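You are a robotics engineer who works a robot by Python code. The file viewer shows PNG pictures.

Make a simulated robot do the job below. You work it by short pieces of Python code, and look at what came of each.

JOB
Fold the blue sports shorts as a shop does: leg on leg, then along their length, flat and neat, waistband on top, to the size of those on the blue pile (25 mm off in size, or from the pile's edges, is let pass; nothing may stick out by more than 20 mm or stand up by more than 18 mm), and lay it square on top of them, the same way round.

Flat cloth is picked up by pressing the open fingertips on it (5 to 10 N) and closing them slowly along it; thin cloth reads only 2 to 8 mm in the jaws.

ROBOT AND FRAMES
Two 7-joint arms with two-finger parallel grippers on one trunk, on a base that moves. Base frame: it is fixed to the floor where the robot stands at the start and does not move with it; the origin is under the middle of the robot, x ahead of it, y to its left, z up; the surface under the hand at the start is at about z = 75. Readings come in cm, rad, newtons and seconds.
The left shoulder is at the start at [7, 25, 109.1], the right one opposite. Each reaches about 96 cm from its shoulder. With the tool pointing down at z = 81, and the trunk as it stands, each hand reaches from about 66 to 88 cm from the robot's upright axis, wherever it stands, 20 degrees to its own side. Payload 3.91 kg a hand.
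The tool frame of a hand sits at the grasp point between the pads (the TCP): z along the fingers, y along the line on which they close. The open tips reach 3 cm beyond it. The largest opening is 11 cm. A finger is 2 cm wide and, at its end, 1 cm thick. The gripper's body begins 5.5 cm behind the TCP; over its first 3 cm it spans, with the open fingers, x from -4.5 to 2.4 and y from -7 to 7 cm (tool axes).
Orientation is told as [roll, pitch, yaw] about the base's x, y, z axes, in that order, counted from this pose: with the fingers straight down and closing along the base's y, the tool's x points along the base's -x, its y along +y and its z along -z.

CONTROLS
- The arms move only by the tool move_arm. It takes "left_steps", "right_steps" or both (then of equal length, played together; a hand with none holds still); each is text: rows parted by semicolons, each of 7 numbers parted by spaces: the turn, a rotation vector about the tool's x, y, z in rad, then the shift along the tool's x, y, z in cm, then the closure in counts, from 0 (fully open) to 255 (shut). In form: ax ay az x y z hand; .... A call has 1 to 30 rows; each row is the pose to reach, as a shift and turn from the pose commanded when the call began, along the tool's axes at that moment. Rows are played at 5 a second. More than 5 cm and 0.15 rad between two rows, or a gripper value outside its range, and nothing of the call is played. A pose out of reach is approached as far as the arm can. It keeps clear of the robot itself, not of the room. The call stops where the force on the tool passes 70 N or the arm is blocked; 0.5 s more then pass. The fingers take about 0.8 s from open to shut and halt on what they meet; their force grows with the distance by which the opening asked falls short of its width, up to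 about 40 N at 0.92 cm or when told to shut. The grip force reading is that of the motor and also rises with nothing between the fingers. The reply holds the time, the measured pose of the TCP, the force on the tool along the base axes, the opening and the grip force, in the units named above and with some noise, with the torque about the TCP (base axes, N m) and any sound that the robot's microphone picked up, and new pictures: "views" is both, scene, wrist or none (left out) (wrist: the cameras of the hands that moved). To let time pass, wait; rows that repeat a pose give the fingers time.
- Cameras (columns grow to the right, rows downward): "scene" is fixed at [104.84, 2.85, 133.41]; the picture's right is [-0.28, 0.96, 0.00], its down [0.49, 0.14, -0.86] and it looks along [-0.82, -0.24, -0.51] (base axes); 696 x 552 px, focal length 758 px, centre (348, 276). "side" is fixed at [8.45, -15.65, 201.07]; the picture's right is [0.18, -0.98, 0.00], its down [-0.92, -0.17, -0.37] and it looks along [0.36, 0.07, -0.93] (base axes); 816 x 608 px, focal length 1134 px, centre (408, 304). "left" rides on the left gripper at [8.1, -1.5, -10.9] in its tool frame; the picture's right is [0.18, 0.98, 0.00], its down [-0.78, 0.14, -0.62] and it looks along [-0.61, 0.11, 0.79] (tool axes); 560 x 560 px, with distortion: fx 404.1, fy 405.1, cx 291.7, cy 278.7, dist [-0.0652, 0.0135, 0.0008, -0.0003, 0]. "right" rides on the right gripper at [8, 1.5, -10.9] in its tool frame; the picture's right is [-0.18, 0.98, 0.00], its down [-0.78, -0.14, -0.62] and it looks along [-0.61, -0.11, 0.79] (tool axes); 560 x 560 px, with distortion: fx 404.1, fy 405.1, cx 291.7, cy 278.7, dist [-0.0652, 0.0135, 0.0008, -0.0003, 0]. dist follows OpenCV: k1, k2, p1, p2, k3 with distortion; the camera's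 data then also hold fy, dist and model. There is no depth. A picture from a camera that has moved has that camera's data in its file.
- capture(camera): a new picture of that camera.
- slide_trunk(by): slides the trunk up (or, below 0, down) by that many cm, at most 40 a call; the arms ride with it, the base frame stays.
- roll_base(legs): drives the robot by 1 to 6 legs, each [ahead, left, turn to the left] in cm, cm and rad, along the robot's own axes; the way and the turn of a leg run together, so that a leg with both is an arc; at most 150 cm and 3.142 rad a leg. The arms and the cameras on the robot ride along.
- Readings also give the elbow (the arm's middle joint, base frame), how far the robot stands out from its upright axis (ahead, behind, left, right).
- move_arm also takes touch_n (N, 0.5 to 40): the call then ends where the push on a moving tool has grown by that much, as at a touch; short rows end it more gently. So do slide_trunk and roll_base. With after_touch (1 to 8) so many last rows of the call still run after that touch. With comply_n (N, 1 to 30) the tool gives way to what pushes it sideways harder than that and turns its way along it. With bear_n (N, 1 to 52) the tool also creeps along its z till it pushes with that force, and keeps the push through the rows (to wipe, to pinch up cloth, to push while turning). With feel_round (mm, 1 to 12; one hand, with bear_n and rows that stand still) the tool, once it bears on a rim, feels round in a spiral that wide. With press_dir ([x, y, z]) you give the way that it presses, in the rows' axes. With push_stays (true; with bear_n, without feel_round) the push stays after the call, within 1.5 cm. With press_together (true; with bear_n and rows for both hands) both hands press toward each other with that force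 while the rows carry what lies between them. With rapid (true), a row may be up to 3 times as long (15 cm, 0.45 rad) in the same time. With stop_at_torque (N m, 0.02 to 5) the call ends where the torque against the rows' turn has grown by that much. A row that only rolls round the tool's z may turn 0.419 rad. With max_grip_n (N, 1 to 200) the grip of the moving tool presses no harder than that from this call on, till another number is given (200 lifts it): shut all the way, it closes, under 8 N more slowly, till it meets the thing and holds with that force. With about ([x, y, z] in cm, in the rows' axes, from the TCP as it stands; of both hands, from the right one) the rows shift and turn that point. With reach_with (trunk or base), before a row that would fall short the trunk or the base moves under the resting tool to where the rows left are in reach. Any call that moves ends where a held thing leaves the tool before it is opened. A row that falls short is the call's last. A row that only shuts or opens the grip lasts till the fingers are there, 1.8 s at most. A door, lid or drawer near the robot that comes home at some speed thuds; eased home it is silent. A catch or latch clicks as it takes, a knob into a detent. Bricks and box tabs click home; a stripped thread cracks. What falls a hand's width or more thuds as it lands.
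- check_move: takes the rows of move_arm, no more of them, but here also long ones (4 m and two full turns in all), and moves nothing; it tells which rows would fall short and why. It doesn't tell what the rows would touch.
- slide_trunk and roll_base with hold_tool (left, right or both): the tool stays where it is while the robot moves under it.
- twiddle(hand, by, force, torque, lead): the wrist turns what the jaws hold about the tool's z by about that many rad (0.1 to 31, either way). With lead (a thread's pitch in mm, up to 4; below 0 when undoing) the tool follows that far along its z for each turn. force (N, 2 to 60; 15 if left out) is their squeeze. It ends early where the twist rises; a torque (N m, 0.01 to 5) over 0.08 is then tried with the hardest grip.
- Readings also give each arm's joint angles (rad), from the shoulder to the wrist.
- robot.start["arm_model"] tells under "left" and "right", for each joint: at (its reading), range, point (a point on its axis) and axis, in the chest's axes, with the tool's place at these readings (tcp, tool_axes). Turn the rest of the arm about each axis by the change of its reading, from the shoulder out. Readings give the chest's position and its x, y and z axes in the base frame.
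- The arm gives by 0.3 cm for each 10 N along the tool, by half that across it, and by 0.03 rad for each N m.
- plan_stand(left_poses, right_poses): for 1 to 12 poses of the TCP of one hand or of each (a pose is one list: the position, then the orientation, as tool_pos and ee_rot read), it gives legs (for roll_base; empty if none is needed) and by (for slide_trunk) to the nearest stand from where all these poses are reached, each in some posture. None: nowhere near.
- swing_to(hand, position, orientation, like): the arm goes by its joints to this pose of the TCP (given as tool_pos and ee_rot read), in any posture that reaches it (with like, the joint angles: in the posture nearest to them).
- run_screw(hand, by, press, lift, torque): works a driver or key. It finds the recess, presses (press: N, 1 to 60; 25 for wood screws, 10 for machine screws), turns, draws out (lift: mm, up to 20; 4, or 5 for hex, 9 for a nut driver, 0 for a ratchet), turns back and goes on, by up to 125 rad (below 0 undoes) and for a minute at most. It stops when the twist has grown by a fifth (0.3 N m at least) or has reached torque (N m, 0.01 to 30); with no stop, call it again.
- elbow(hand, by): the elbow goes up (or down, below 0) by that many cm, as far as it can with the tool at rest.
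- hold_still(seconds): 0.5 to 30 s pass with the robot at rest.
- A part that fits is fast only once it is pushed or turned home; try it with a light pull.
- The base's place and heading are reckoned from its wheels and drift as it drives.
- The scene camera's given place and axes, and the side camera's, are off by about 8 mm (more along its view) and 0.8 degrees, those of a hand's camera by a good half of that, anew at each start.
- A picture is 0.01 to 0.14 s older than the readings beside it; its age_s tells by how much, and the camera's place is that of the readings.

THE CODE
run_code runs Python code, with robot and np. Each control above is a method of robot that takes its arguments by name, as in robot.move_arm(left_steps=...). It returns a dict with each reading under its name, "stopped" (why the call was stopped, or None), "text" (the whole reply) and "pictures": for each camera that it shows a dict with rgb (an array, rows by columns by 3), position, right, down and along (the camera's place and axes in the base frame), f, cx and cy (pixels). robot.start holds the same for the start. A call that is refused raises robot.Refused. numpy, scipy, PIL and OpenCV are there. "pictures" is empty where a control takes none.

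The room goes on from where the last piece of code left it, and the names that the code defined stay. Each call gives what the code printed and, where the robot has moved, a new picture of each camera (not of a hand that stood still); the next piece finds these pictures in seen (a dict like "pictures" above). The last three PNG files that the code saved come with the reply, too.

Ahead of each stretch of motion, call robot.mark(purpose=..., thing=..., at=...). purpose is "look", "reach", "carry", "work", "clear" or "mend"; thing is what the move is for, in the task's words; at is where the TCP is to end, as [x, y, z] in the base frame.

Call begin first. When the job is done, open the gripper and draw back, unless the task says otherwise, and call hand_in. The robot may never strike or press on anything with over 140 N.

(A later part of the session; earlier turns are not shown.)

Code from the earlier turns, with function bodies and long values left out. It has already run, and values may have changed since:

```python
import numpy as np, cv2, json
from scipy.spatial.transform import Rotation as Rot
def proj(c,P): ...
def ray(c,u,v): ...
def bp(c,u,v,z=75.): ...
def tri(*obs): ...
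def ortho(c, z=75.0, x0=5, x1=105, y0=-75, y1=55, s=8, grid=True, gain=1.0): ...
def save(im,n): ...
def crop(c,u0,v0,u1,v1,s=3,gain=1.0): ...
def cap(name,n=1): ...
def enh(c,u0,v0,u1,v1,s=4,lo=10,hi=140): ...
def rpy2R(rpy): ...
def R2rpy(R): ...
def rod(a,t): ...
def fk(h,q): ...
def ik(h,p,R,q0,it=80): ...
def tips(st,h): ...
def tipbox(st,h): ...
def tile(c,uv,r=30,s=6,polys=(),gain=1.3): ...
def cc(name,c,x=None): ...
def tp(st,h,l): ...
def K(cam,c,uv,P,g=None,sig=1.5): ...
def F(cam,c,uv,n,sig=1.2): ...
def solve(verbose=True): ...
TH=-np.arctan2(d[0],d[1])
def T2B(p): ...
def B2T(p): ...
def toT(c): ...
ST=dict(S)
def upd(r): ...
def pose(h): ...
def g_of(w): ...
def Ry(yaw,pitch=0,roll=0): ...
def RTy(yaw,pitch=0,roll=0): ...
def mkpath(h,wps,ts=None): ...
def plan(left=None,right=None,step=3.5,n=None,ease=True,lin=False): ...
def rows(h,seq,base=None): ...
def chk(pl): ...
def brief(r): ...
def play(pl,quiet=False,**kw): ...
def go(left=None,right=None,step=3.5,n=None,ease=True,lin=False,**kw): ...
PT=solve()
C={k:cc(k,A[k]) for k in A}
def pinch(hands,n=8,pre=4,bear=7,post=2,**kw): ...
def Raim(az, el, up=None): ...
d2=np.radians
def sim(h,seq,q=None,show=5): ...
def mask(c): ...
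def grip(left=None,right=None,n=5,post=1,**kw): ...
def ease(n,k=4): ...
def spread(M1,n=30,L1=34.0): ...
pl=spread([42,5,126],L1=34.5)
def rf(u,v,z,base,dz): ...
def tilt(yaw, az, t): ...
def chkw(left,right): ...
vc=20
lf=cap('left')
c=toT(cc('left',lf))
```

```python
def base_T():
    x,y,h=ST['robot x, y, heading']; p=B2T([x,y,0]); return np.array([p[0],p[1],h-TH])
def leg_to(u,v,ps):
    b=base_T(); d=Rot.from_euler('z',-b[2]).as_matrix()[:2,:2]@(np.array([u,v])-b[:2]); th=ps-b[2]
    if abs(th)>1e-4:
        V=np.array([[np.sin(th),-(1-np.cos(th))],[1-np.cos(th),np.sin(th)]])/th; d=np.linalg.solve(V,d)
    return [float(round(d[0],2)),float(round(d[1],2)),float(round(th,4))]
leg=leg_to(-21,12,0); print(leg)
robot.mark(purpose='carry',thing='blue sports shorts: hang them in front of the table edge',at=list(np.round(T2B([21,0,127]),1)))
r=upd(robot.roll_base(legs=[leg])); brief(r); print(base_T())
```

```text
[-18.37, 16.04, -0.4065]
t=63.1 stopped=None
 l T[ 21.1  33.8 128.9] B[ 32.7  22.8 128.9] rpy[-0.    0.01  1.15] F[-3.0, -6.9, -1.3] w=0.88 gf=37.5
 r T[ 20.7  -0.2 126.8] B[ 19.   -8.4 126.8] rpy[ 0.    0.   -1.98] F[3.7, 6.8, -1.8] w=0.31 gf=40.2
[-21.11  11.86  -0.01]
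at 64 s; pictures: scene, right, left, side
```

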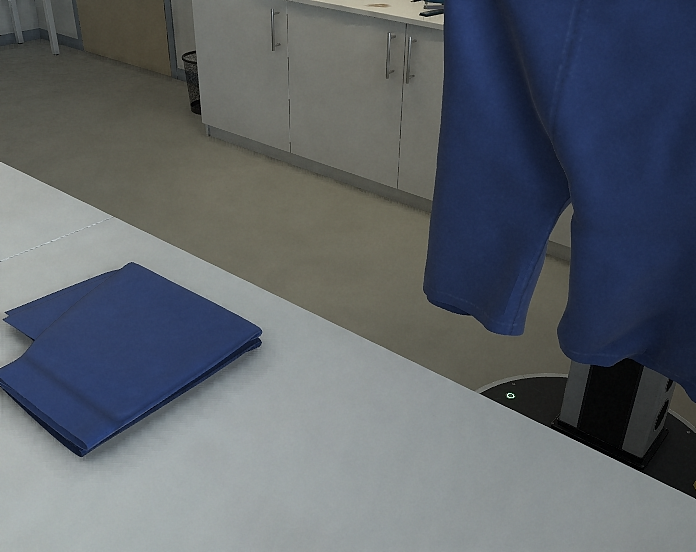

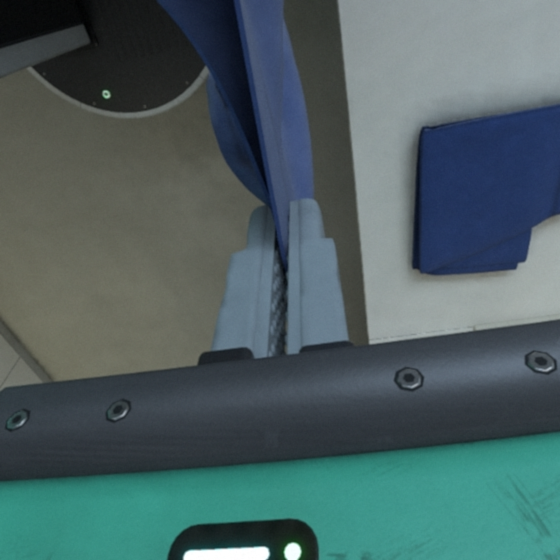

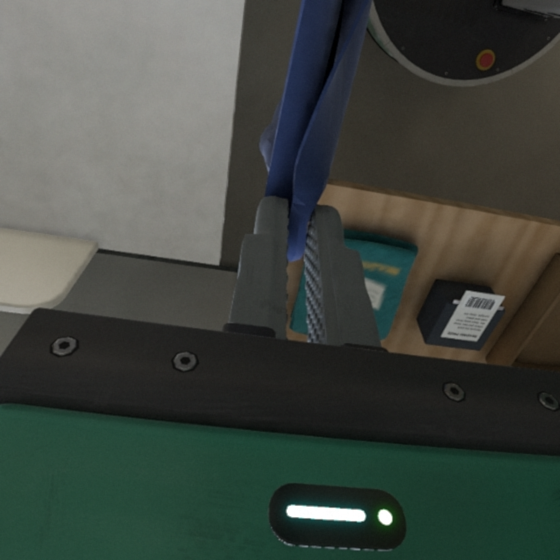

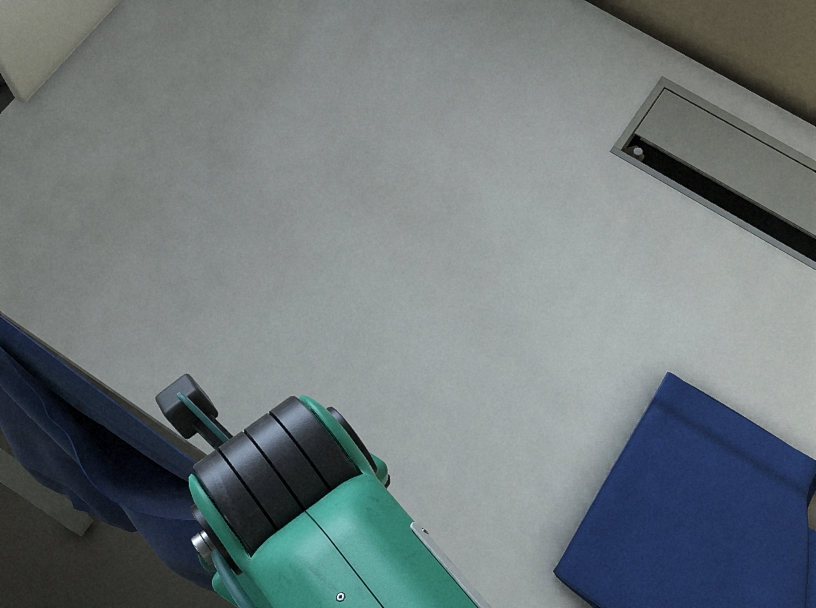

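```python
RP=cap('right')
ims=[]
for i in range(4):
    c=cap('left'); ims.append(c['rgb'][:260,150:420])
save(np.hstack(ims),'c1')
save(ortho(toT(cc('right',RP)),77.4,x0=25,x1=75,y0=-55,y1=0,s=13,gain=1.5),'c2')
```

```text
at 70 s; pictures: c1.png, c2.png
```

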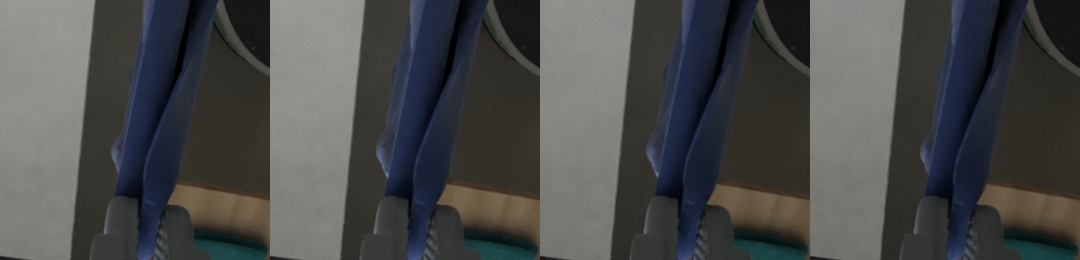

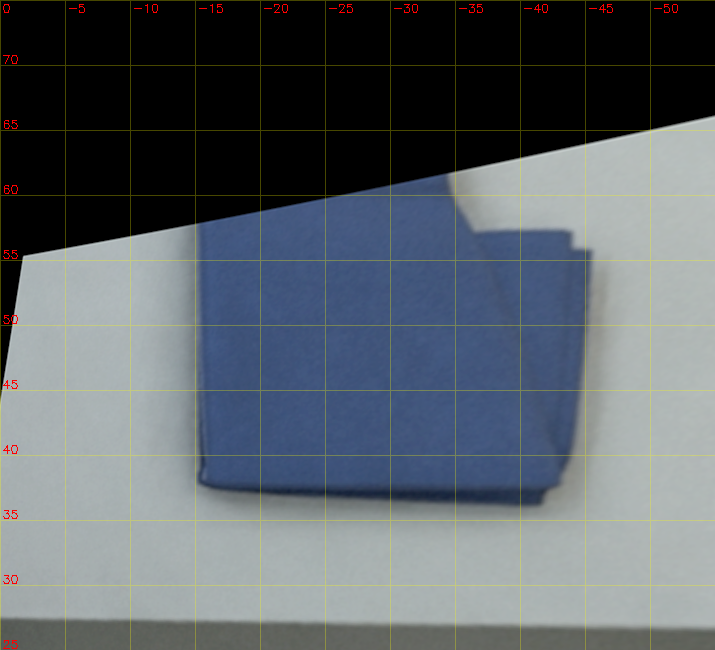

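```python
def W(u,v,z): return T2B([u,v,z])
robot.mark(purpose='work',thing='blue sports shorts: draw them flat over the table edge',at=list(np.round(W(36,4.5,85),1)))
r=upd(robot.slide_trunk(by=-22)); brief(r)
RLd=RTy(np.pi/2); 
def RRd(t): return rod(T2B([0,1,0]),t)@RTy(-np.pi/2)   # fingers lean back toward the robot by t
print(B2T(RRd(.4)[:,2]))
pl=plan(left=[(W(23,36,92),RLd),(W(28,37.5,86.5),RLd),(W(36,38,85),RLd)],
        right=[(W(22.6,2.5,90),RRd(.05)),(W(27.3,4,85),RRd(.25)),(W(34.8,4.5,83.7),RRd(.4))],step=2.2)
c=chk(pl)
if 'every row' in c['text']: r=play(pl); print(ST['left_elbow'],ST['right_elbow'],ST['chest position'])
```

```text
t=73.9 stopped=None
 l T[ 21.   33.7 107. ] B[ 32.6  22.6 107. ] rpy[-0.    0.02  1.16] F[-1.9, -4.5, -1.0] w=0.88 gf=37.3
 r T[ 20.7  -0.2 105. ] B[ 19.   -8.4 105. ] rpy[ 0.   -0.   -1.98] F[2.2, 4.2, -1.8] w=0.31 gf=39.9
[-0.39 -0.   -0.92]
every row is in reach
t=78.4 stopped=None
 l T[35.9 38.2 85. ] B[48.1 20.9 85. ] rpy[0.   0.   1.17] F[-2.2, -2.4, -0.5] w=0.88 gf=37.3
 r T[34.7  4.6 83.6] B[33.7 -9.5 83.6] rpy[-0.4   0.   -1.98] F[1.1, 3.4, -0.9] w=0.31 gf=39.8
left joints allow a turn about the tool's z of: [5.411, -0.524] | right joints allow a turn about the tool's z of: [3.84, -2.443]
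[38.18, 54.11, 117.91] [12.5, -30.6, 118.29] [-14.22, 19.19, 110.21]
at 79 s; pictures: scene, right, left, side
```

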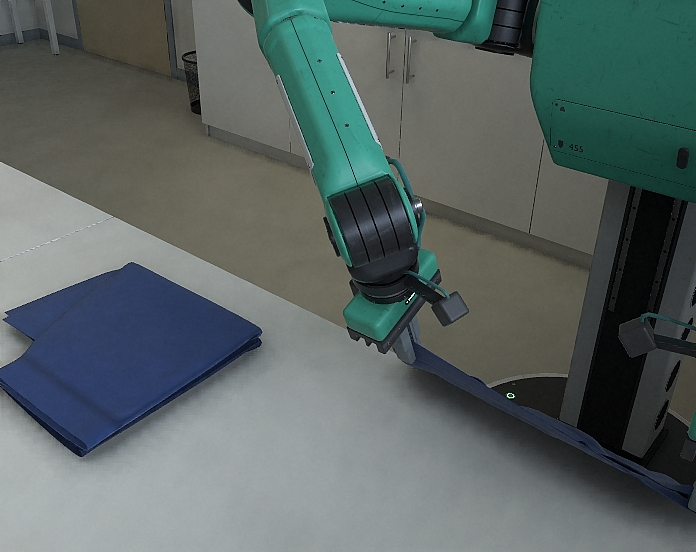

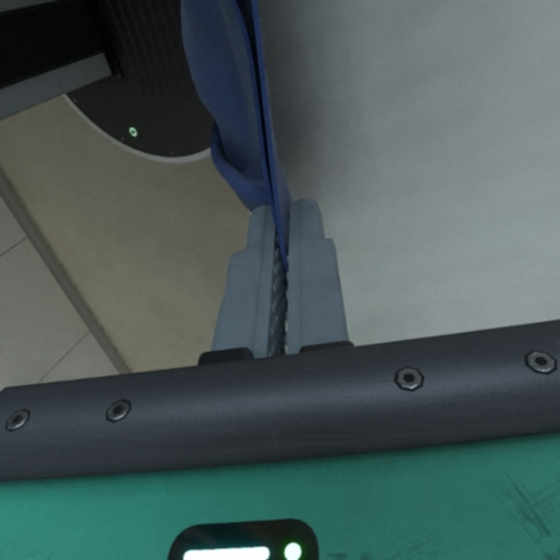

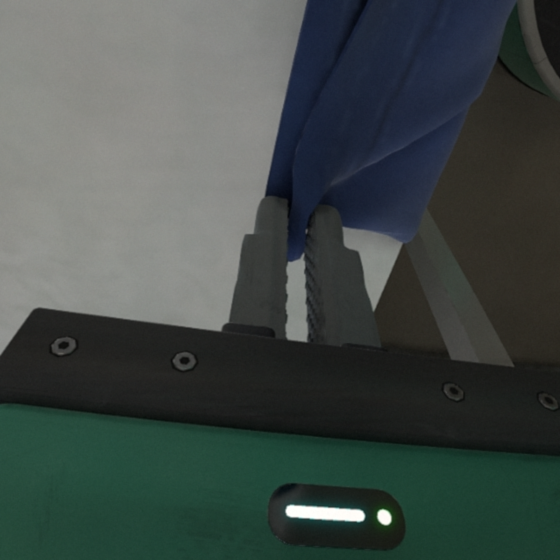

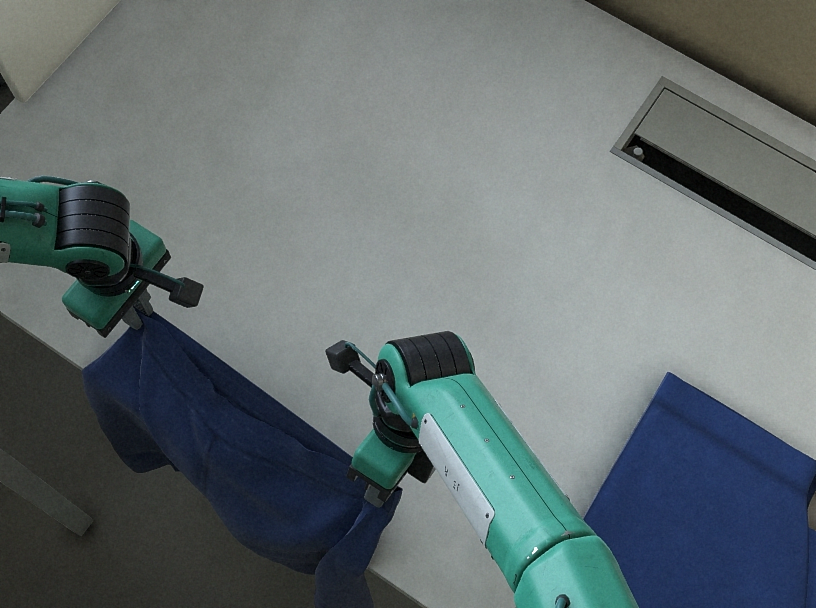

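```python
robot.mark(purpose='work',thing='blue sports shorts: draw them flat over the table edge',at=list(np.round(W(59,4.5,84),1)))
r=upd(robot.roll_base(legs=[[24,0,0]],touch_n=20)); brief(r); print(base_T())
```

```text
t=85.0 stopped=None
 l T[60.1 38.  85. ] B[70.2 11.1 85. ] rpy[0.   0.   1.17] F[-1.7, -3.1, -0.6] w=0.88 gf=36.7
 r T[58.8  4.3 83.6] B[ 55.7 -19.3  83.6] rpy[-0.4   0.   -1.98] F[1.4, 3.6, -0.6] w=0.31 gf=40.1
[ 2.43 11.68 -0.01]
at 86 s; pictures: scene, right, left, side
```

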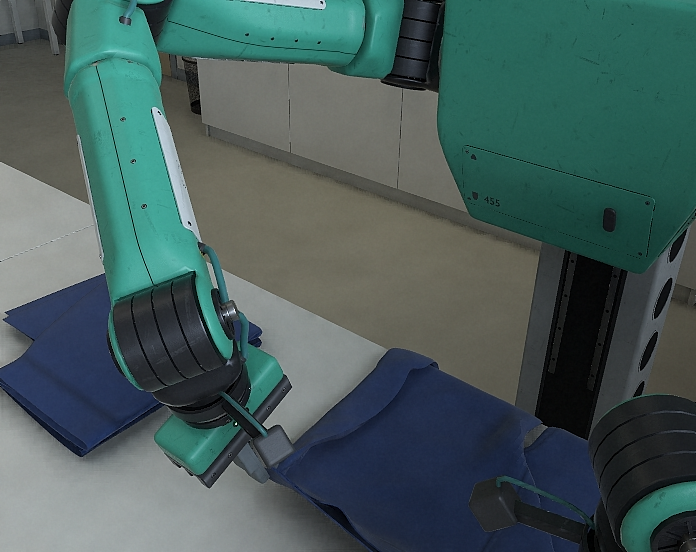

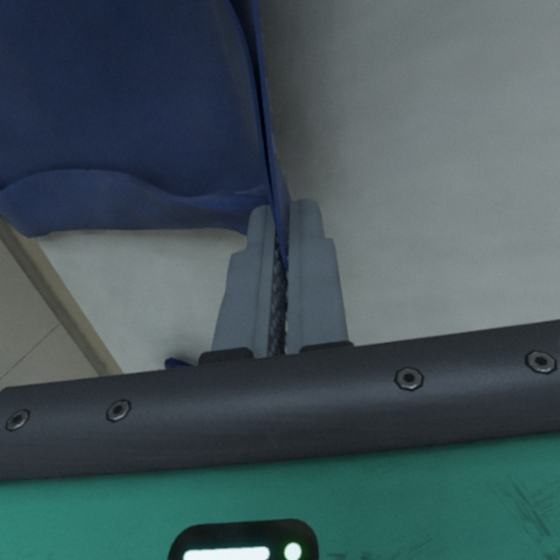

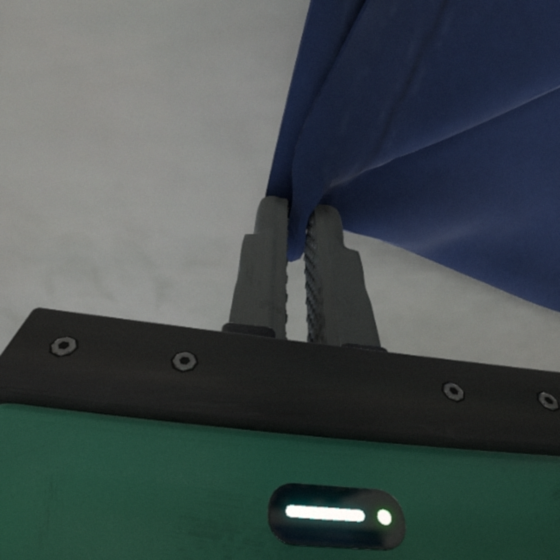

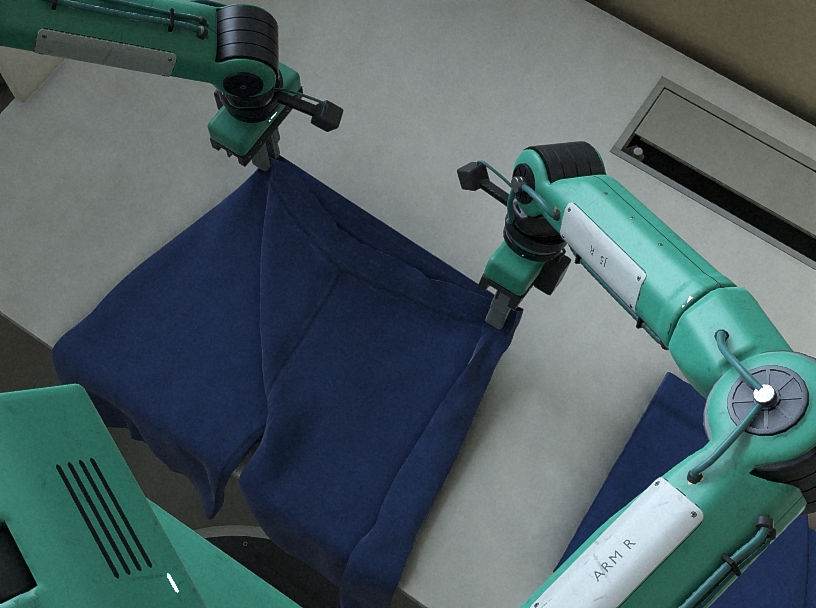

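```python
robot.mark(purpose='work',thing='blue sports shorts: lay them flat on the table',at=list(np.round(W(75.5,4.3,79.4),1)))
pl=plan(left=[(W(71,38.1,82.5),RLd),(W(78,38.1,79.4),RLd)],
        right=[(W(69,4.3,81.8),RRd(.38)),(W(75.6,4.3,79.4),RRd(.25))],step=1.8)
c=chk(pl)
if 'every row' in c['text']: r=play(pl)
```

```text
every row is in reach
t=89.9 stopped=None
 l T[78.  37.9 79.6] B[86.6  4.  79.6] rpy[-0.    0.    1.17] F[-2.4, -3.9, 1.6] w=0.88 gf=37.2
 r T[75.5  4.5 79.5] B[ 71.1 -25.8  79.5] rpy[-0.26  0.   -1.98] F[2.3, 3.5, -0.7] w=0.31 gf=40.5
left joints allow a turn about the tool's z of: [5.061, -0.873] | right joints allow a turn about the tool's z of: [4.014, -1.92]
at 90 s; pictures: scene, right, left, side
```

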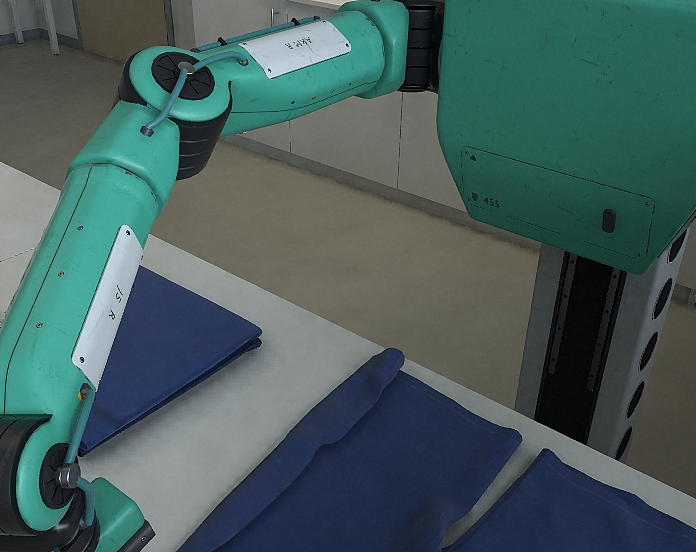

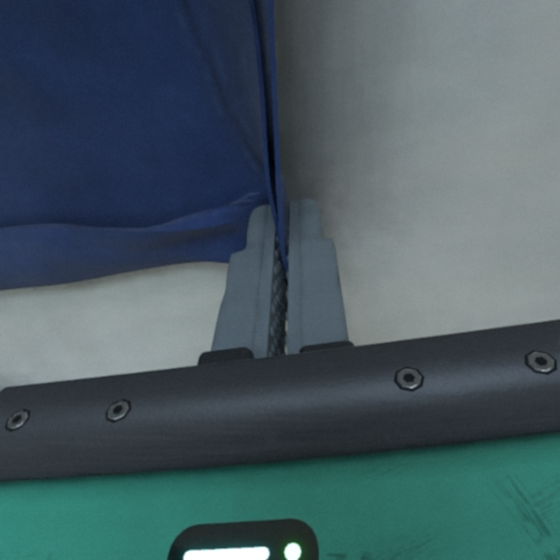

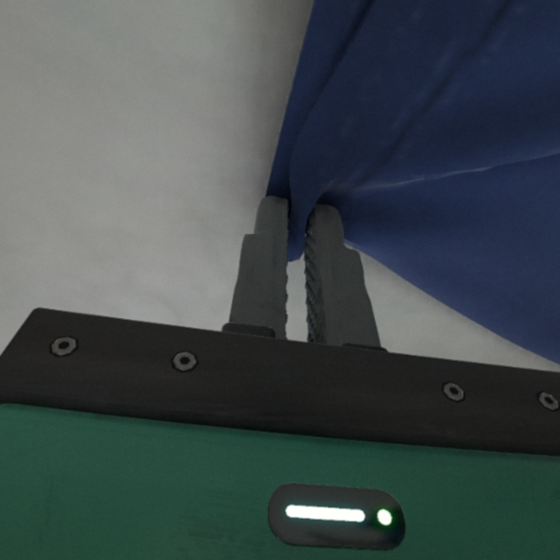

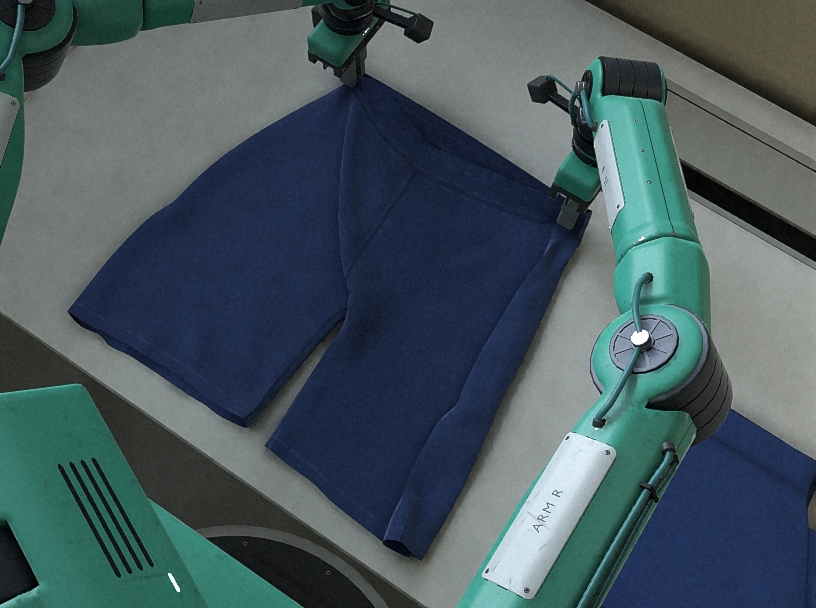

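```python
robot.mark(purpose='clear',thing='waistband of the blue sports shorts',at=list(np.round(W(79,4.5,86),1)))
pl=plan(left=[(W(78.4,37.9,80.1),RLd,g_of(2.5)),(W(79.8,37.9,81.2),RLd,g_of(6)),(W(80,38,87),RLd,g_of(6))],
        right=[(W(76.6,4.5,79.8),RRd(.2),g_of(3)),(W(79.6,4.5,81),RRd(.0),g_of(8)),(W(80,4.5,87),RRd(0),g_of(8))],n=12,ease=False)
c=chk(pl)
if 'every row' in c['text']: r=play(pl)
```

```text
every row is in reach
t=93.3 stopped=None
 l T[80.  37.9 86.9] B[88.4  3.2 86.9] rpy[ 0.   -0.    1.16] F[0.4, 0.0, 0.3] w=5.98 gf=0.1
 r T[80.   4.2 87. ] B[ 75.1 -27.8  87. ] rpy[ 0.01  0.   -1.98] F[0.4, -0.3, 0.0] w=7.94 gf=0.1
left joints allow a turn about the tool's z of: [5.061, -1.047] | right joints allow a turn about the tool's z of: [4.014, -2.094]
at 93 s; pictures: scene, right, left, side
```

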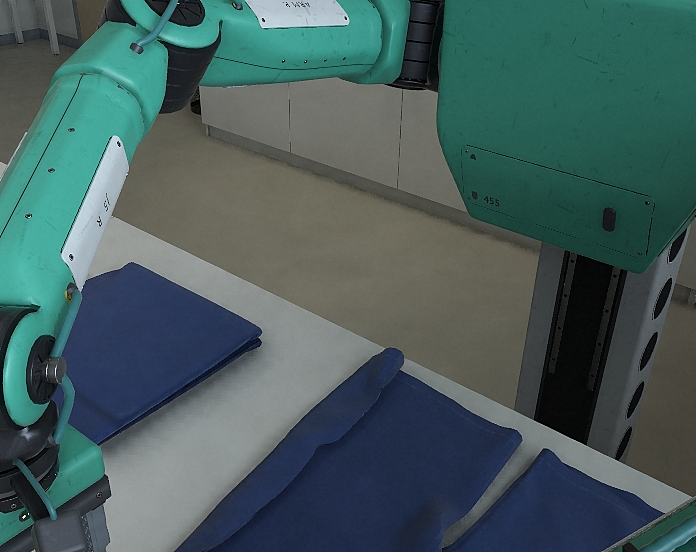

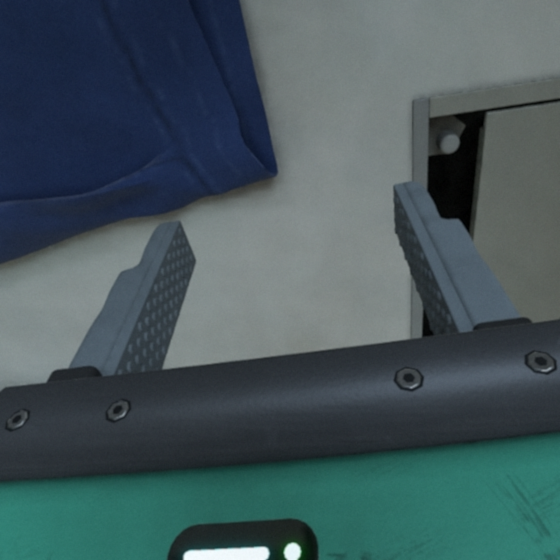

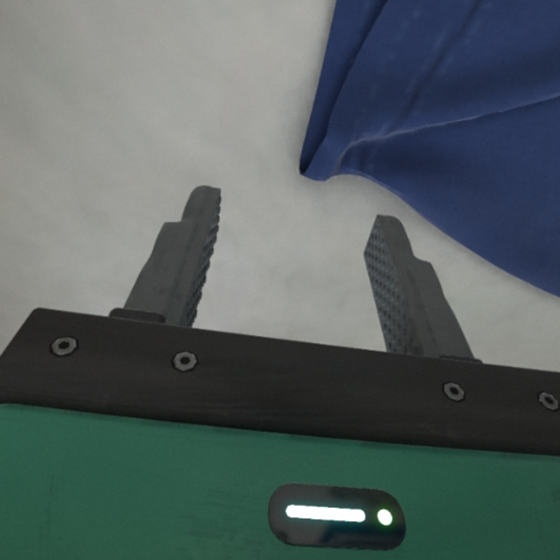

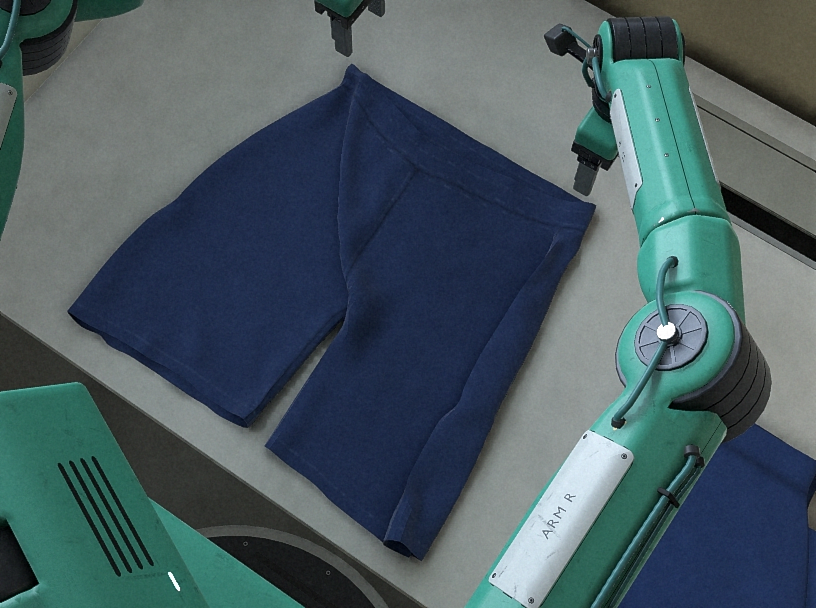

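```python
def orth2(name,c,z,x0,x1,y0,y1,s,lo=10,hi=110,off=None):
    d=toT(cc(name,c))
    f=c.get('f32',c['rgb'].astype(np.float32))
    d['rgb']=np.clip((f-lo)/(hi-lo)*255,0,255).astype(np.uint8)
    if off is not None: d['position']=d['position']+np.array(off)
    return ortho(d,z,x0=x0,x1=x1,y0=y0,y1=y1,s=s)
sd=cap('side',10); sc=cap('scene',6); rt=cap('right',4); lf=cap('left',4)
save(orth2('side',sd,75.6,25,85,-15,60,16,10,100),'c1')
save(enh(sc,170,330,696,552,2,10,110),'c2')
save(np.hstack([enh(lf,260,0,560,300,2,10,110),enh(rt,0,0,300,300,2,10,110)]),'c3')
print('hatch by right cam',bp(toT(cc('right',rt)),412,98,75.15),B2T(PT['hatch']))
print(proj(cc('side',sd),np.array([tp(ST,'left',(0,3.5,3)),tp(ST,'right',(0,-4.5,3))])))
```

```text
hatch by right cam [86.99  5.12 75.15] [87.27  5.98 75.16]
[[348.42  51.51]
 [585.05 195.63]]
at 93 s; pictures: c1.png, c2.png, c3.png
```

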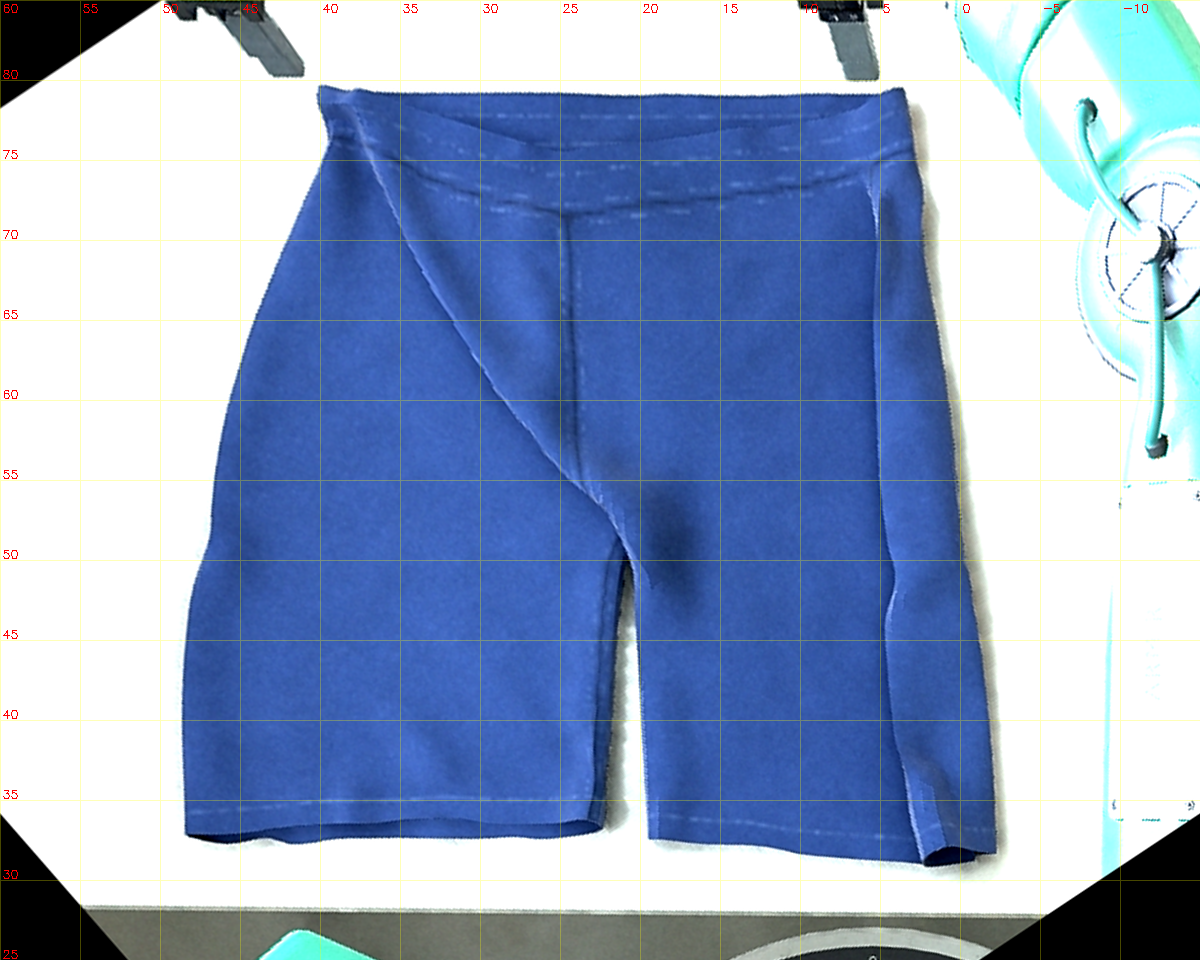

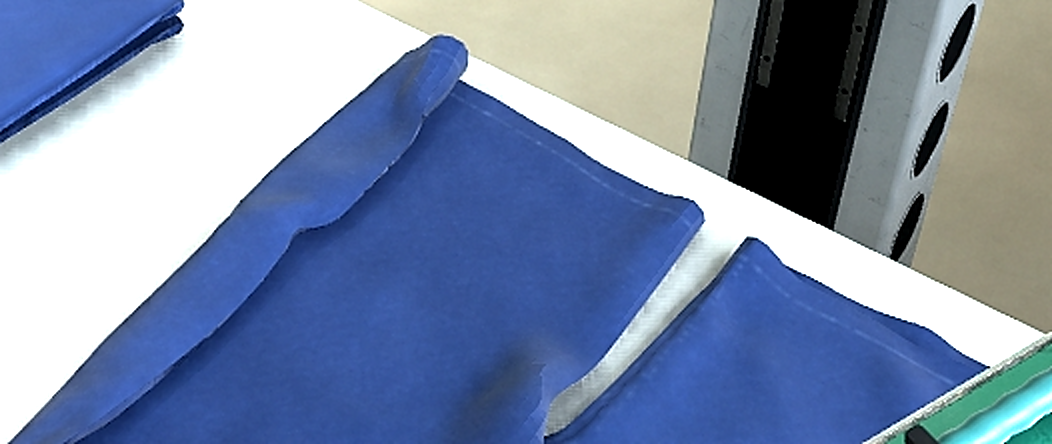

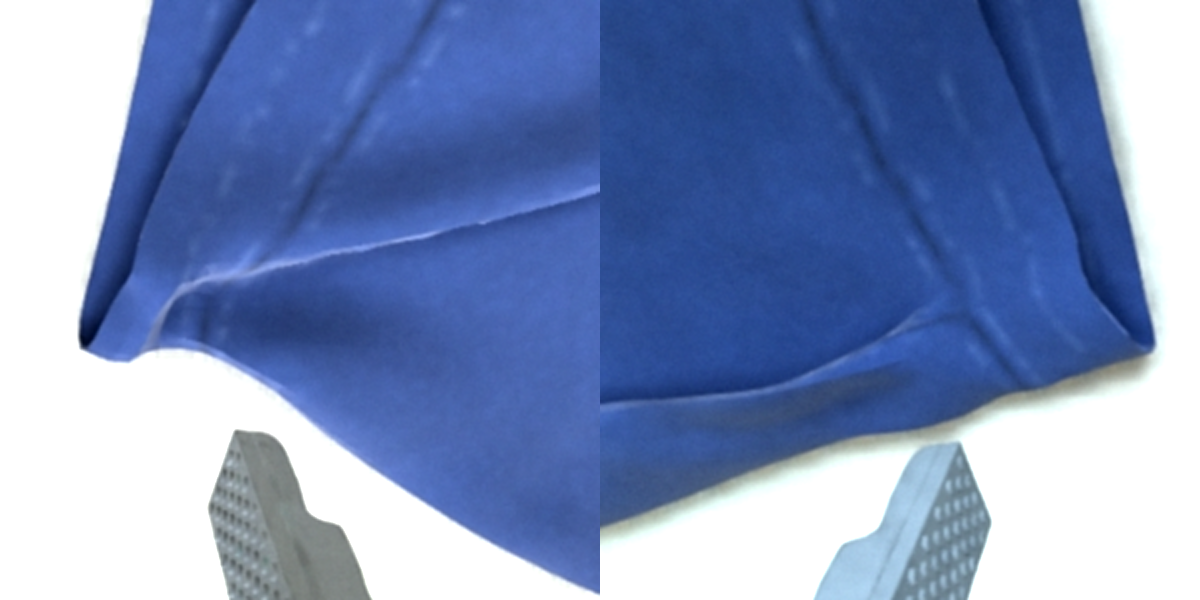

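```python
OFF=np.array([-.3,-.8,0])   # told minus true, table frame, after the drives
def WT(u,v,z): return T2B(np.array([u,v,z])+OFF)
robot.mark(purpose='reach',thing='upper layer of the waistband of the blue sports shorts',at=list(np.round(WT(73.9,25.5,79.2),1)))
pl=plan(left=[(WT(76,30,85.5),RLd,200),(WT(73.9,25.5,81.2),RLd,255)],
        right=[(WT(62,5,89),RRd(0),g_of(9)),(WT(45,9,84),RRd(0),g_of(10))],step=3.2)
c=chk(pl)
if 'every row' in c['text']:
    r=play(pl)
    r=go(left=[(WT(73.9,25.5,78.2),RLd,255)],n=6,ease=False,touch_n=3)
```

```text
every row is in reach
t=97.3 stopped=None
 l T[73.7 24.8 81.2] B[77.5 -6.4 81.2] rpy[ 0.   -0.    1.16] F[0.5, 0.1, 0.2] w=0.00 gf=30.6
 r T[44.8  8.3 83.9] B[ 44.4 -10.1  83.9] rpy[ 0.   -0.   -1.98] F[0.2, -0.4, -0.3] w=10.04 gf=0.1
left joints allow a turn about the tool's z of: [5.411, -0.698] | right joints allow a turn about the tool's z of: [3.142, -3.142]
t=99.2 stopped=stopped in row 6 (left hand): the force on the tool changed by as much as was asked; the commanded pose now lies on the row's line, as far along as the tool got
 l T[73.7 24.7 78.9] B[77.4 -6.5 78.9] rpy[-0.    0.    1.16] F[0.2, 0.3, 1.3] w=0.00 gf=31.0
 r T[44.8  8.3 83.9] B[ 44.4 -10.1  83.9] rpy[ 0.   -0.   -1.98] F[0.2, -0.3, -0.2] w=10.04 gf=0.1
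left joints allow a turn about the tool's z of: [5.236, -0.698] | stopped in row 6 (left hand): the force on the tool changed by as much as was asked; the commanded pose now lies on the row's line, as far along as the tool got
at 99 s; pictures: scene, right, left, side
```

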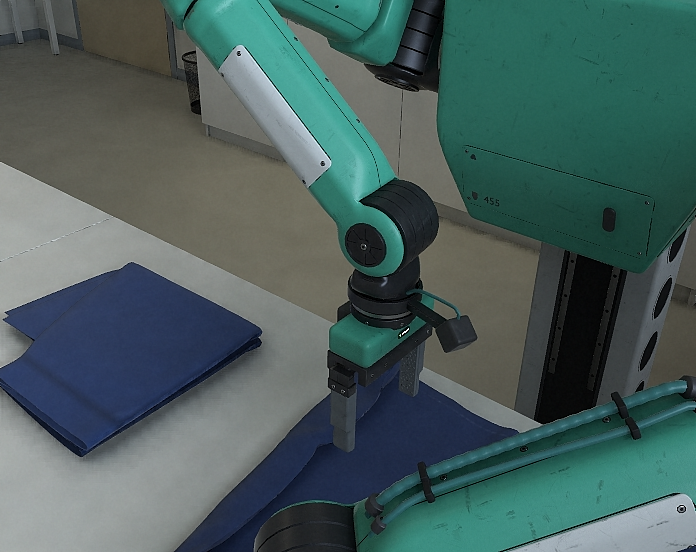

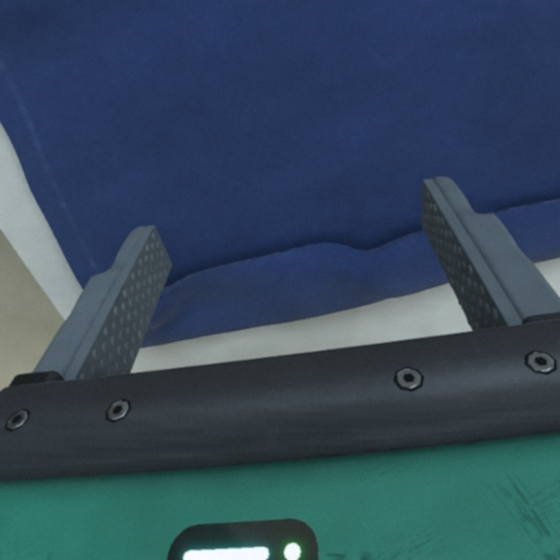

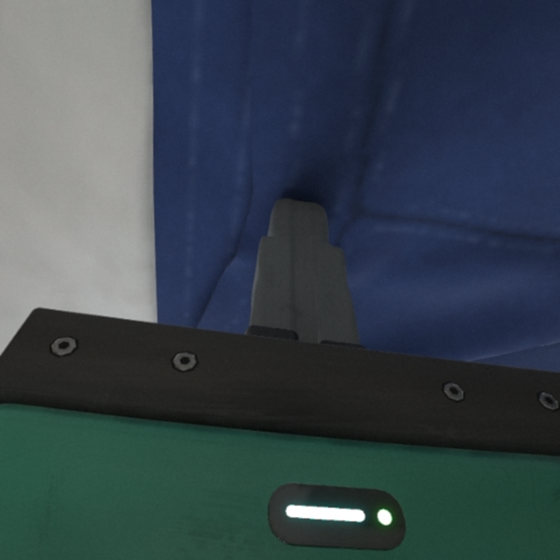

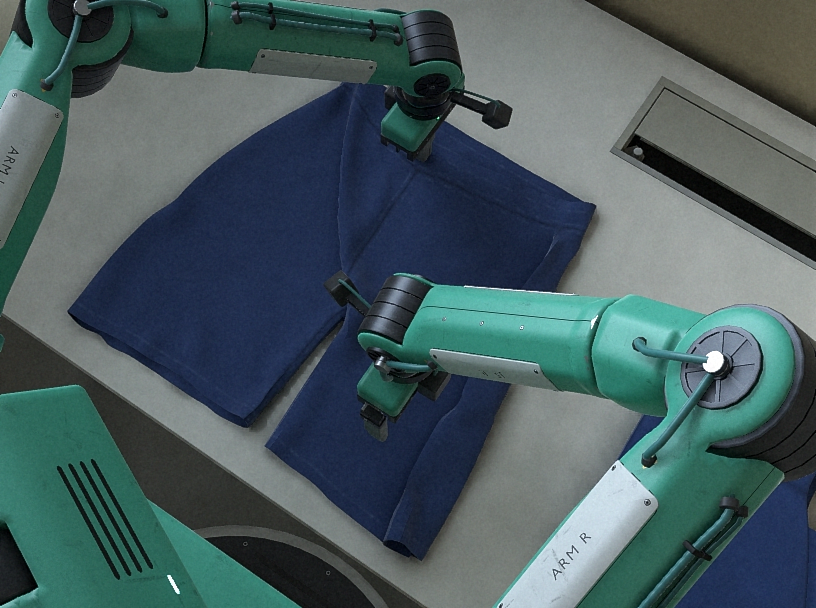

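```python
l0=cap('left',3)
robot.mark(purpose='work',thing='blue sports shorts: smooth the waistband',at=list(np.round(WT(77,21,78.9),1)))
p,R=pose('left')
r=go(left=[(p+T2B([1.4,-1.6,0]),R,255)],n=6,ease=False,bear_n=2)
l1=cap('left',3)
save(np.hstack([enh(l0,100,0,560,380,1.5,10,110),enh(l1,100,0,560,380,1.5,10,110)]),'c1')
```

```text
t=100.9 stopped=None
 l T[75.  23.1 78.8] B[78.  -8.4 78.8] rpy[-0.    0.    1.16] F[-0.8, 0.3, 2.3] w=0.00 gf=31.4
 r T[44.7  8.3 84. ] B[ 44.4 -10.1  84. ] rpy[ 0.   -0.   -1.98] F[0.2, -0.5, -0.2] w=10.04 gf=0.1
left joints allow a turn about the tool's z of: [5.236, -0.698]
at 101 s; pictures: scene, left, side, c1.png
```

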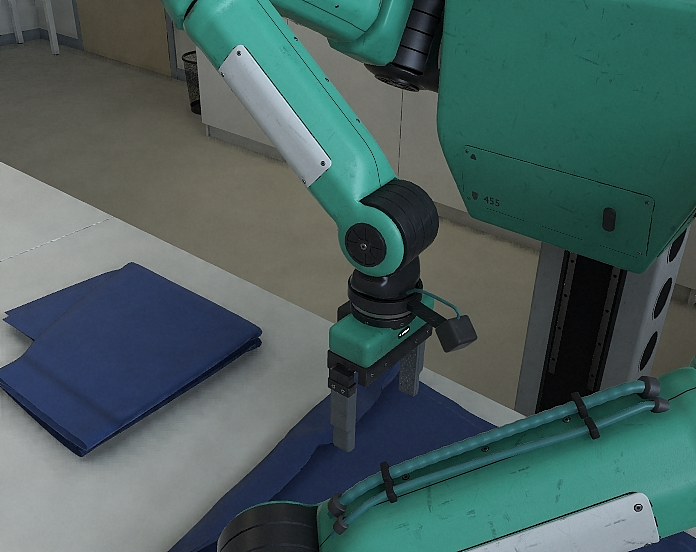

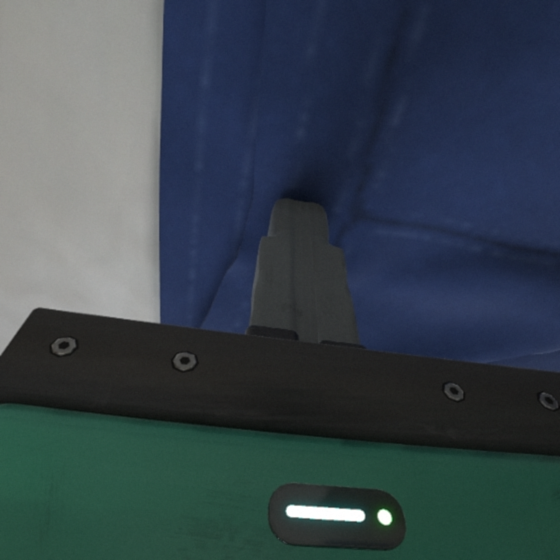

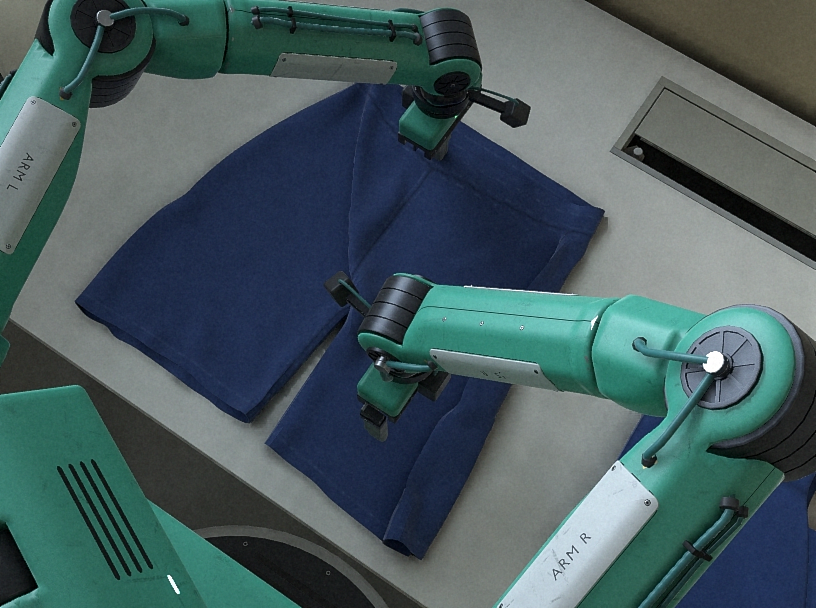

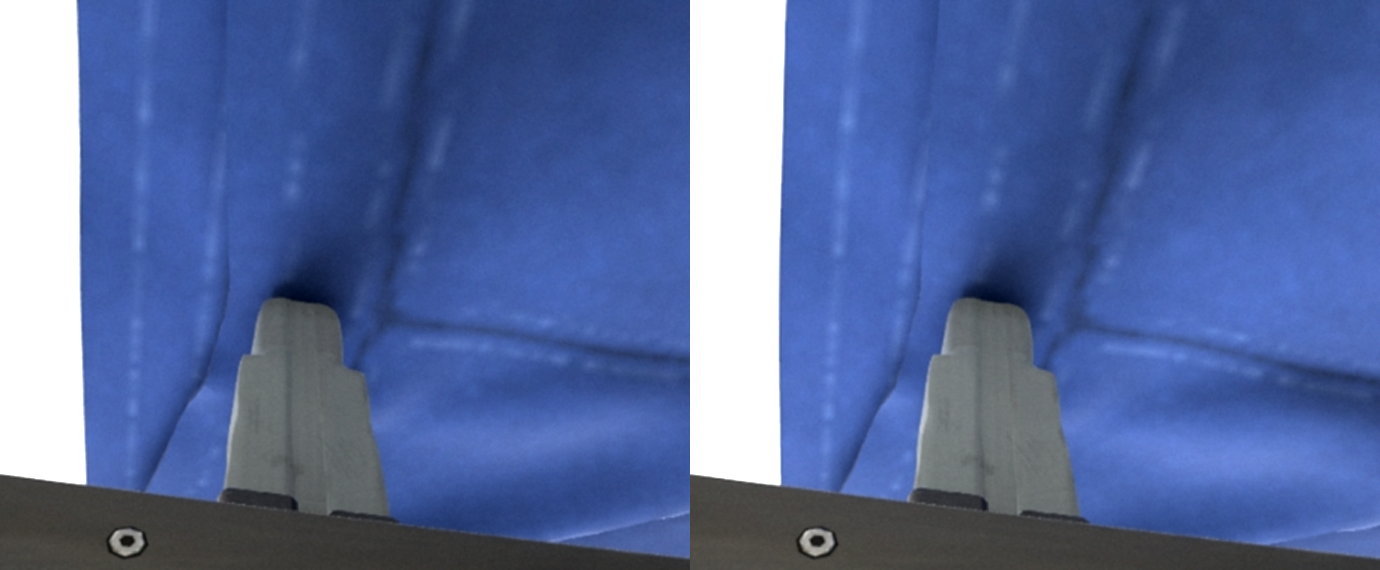

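```python
robot.mark(purpose='work',thing='blue sports shorts: unroll the right side',at=list(np.round(WT(45,-7,79),1)))
r=go(right=[(WT(44,8,80.2),RRd(0),g_of(10))],n=4,quiet=True)
r=go(right=[(WT(44,8,77.6),RRd(0),g_of(10))],n=6,ease=False,touch_n=3)
p,R=pose('right'); zt=p[2]; print(zt)
pl=plan(right=[([*WT(44,7,0)[:2],zt+.3],R),([*WT(44,-1,0)[:2],zt+.3],R)],n=8,lin=True)
r=play(pl)
```

```text
t=104.0 stopped=stopped in row 6 (right hand): the force on the tool changed by as much as was asked; the commanded pose now lies on the row's line, as far along as the tool got
 l T[75.  23.1 78.9] B[78.  -8.4 78.9] rpy[-0.    0.    1.16] F[-0.1, 0.5, 1.2] w=0.00 gf=31.1
 r T[43.8  7.2 78.2] B[ 43.  -10.7  78.2] rpy[-0.    0.   -1.98] F[0.5, -0.2, 0.8] w=9.94 gf=0.1
right joints allow a turn about the tool's z of: [2.793, -3.142] | stopped in row 6 (right hand): the force on the tool changed by as much as was asked; the commanded pose now lies on the row's line, as far along as the tool got
78.16
t=106.1 stopped=None
 l T[75.  23.1 78.9] B[78.  -8.5 78.9] rpy[-0.    0.    1.16] F[0.1, 0.1, 1.1] w=0.00 gf=31.0
 r T[43.7 -1.9 78.4] B[ 39.4 -19.   78.4] rpy[-0.    0.   -1.98] F[0.5, -0.4, 0.2] w=9.94 gf=0.1
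right joints allow a turn about the tool's z of: [2.967, -2.967]
at 106 s; pictures: scene, right, side
```

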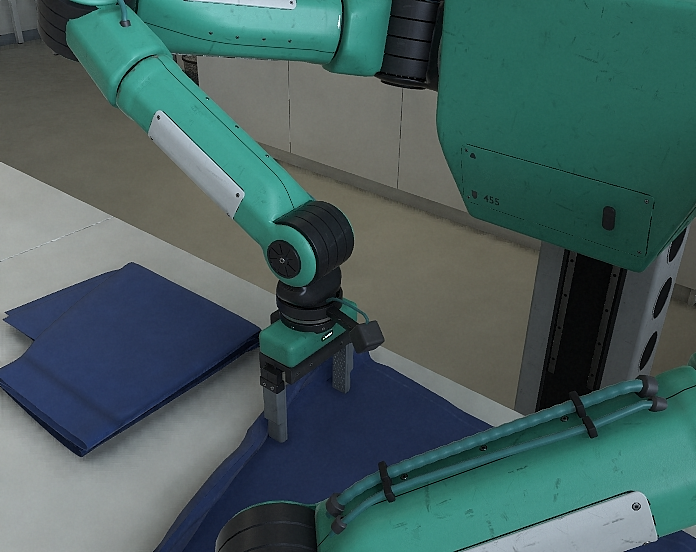

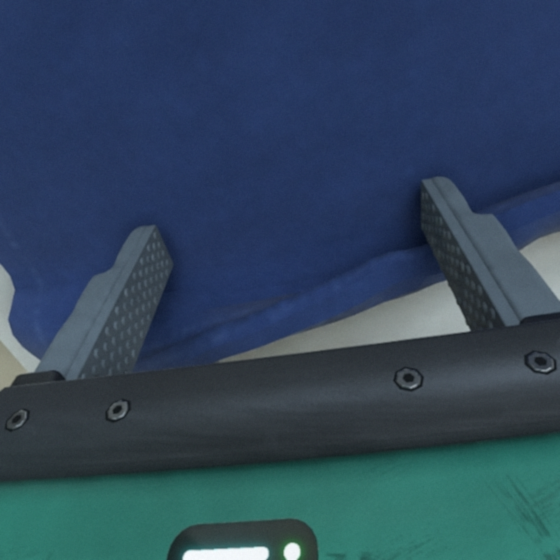

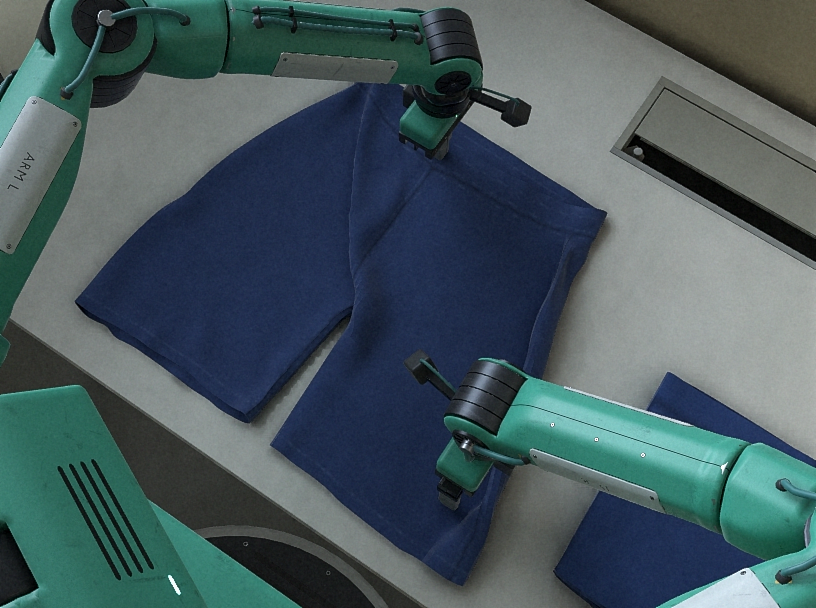

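```python
pl=plan(right=[([*WT(44,-6.5,0)[:2],zt+.3],R),([*WT(44.5,-9,0)[:2],zt+1.5],R),(WT(48,-12,88),R)],step=1.6)
r=play(pl)
sd=cap('side',8); save(orth2('side',sd,75.6,25,85,-15,60,16,10,100),'c1')
```

```text
t=110.3 stopped=None
 l T[75.  23.  78.9] B[78.  -8.6 78.9] rpy[-0.    0.    1.16] F[-0.2, 0.3, 1.3] w=0.00 gf=30.8
 r T[ 47.6 -12.7  88. ] B[ 38.7 -30.5  88. ] rpy[-0.    0.   -1.98] F[0.4, -0.5, -0.3] w=9.94 gf=0.2
right joints allow a turn about the tool's z of: [3.316, -2.618]
at 110 s; pictures: scene, right, side, c1.png
```

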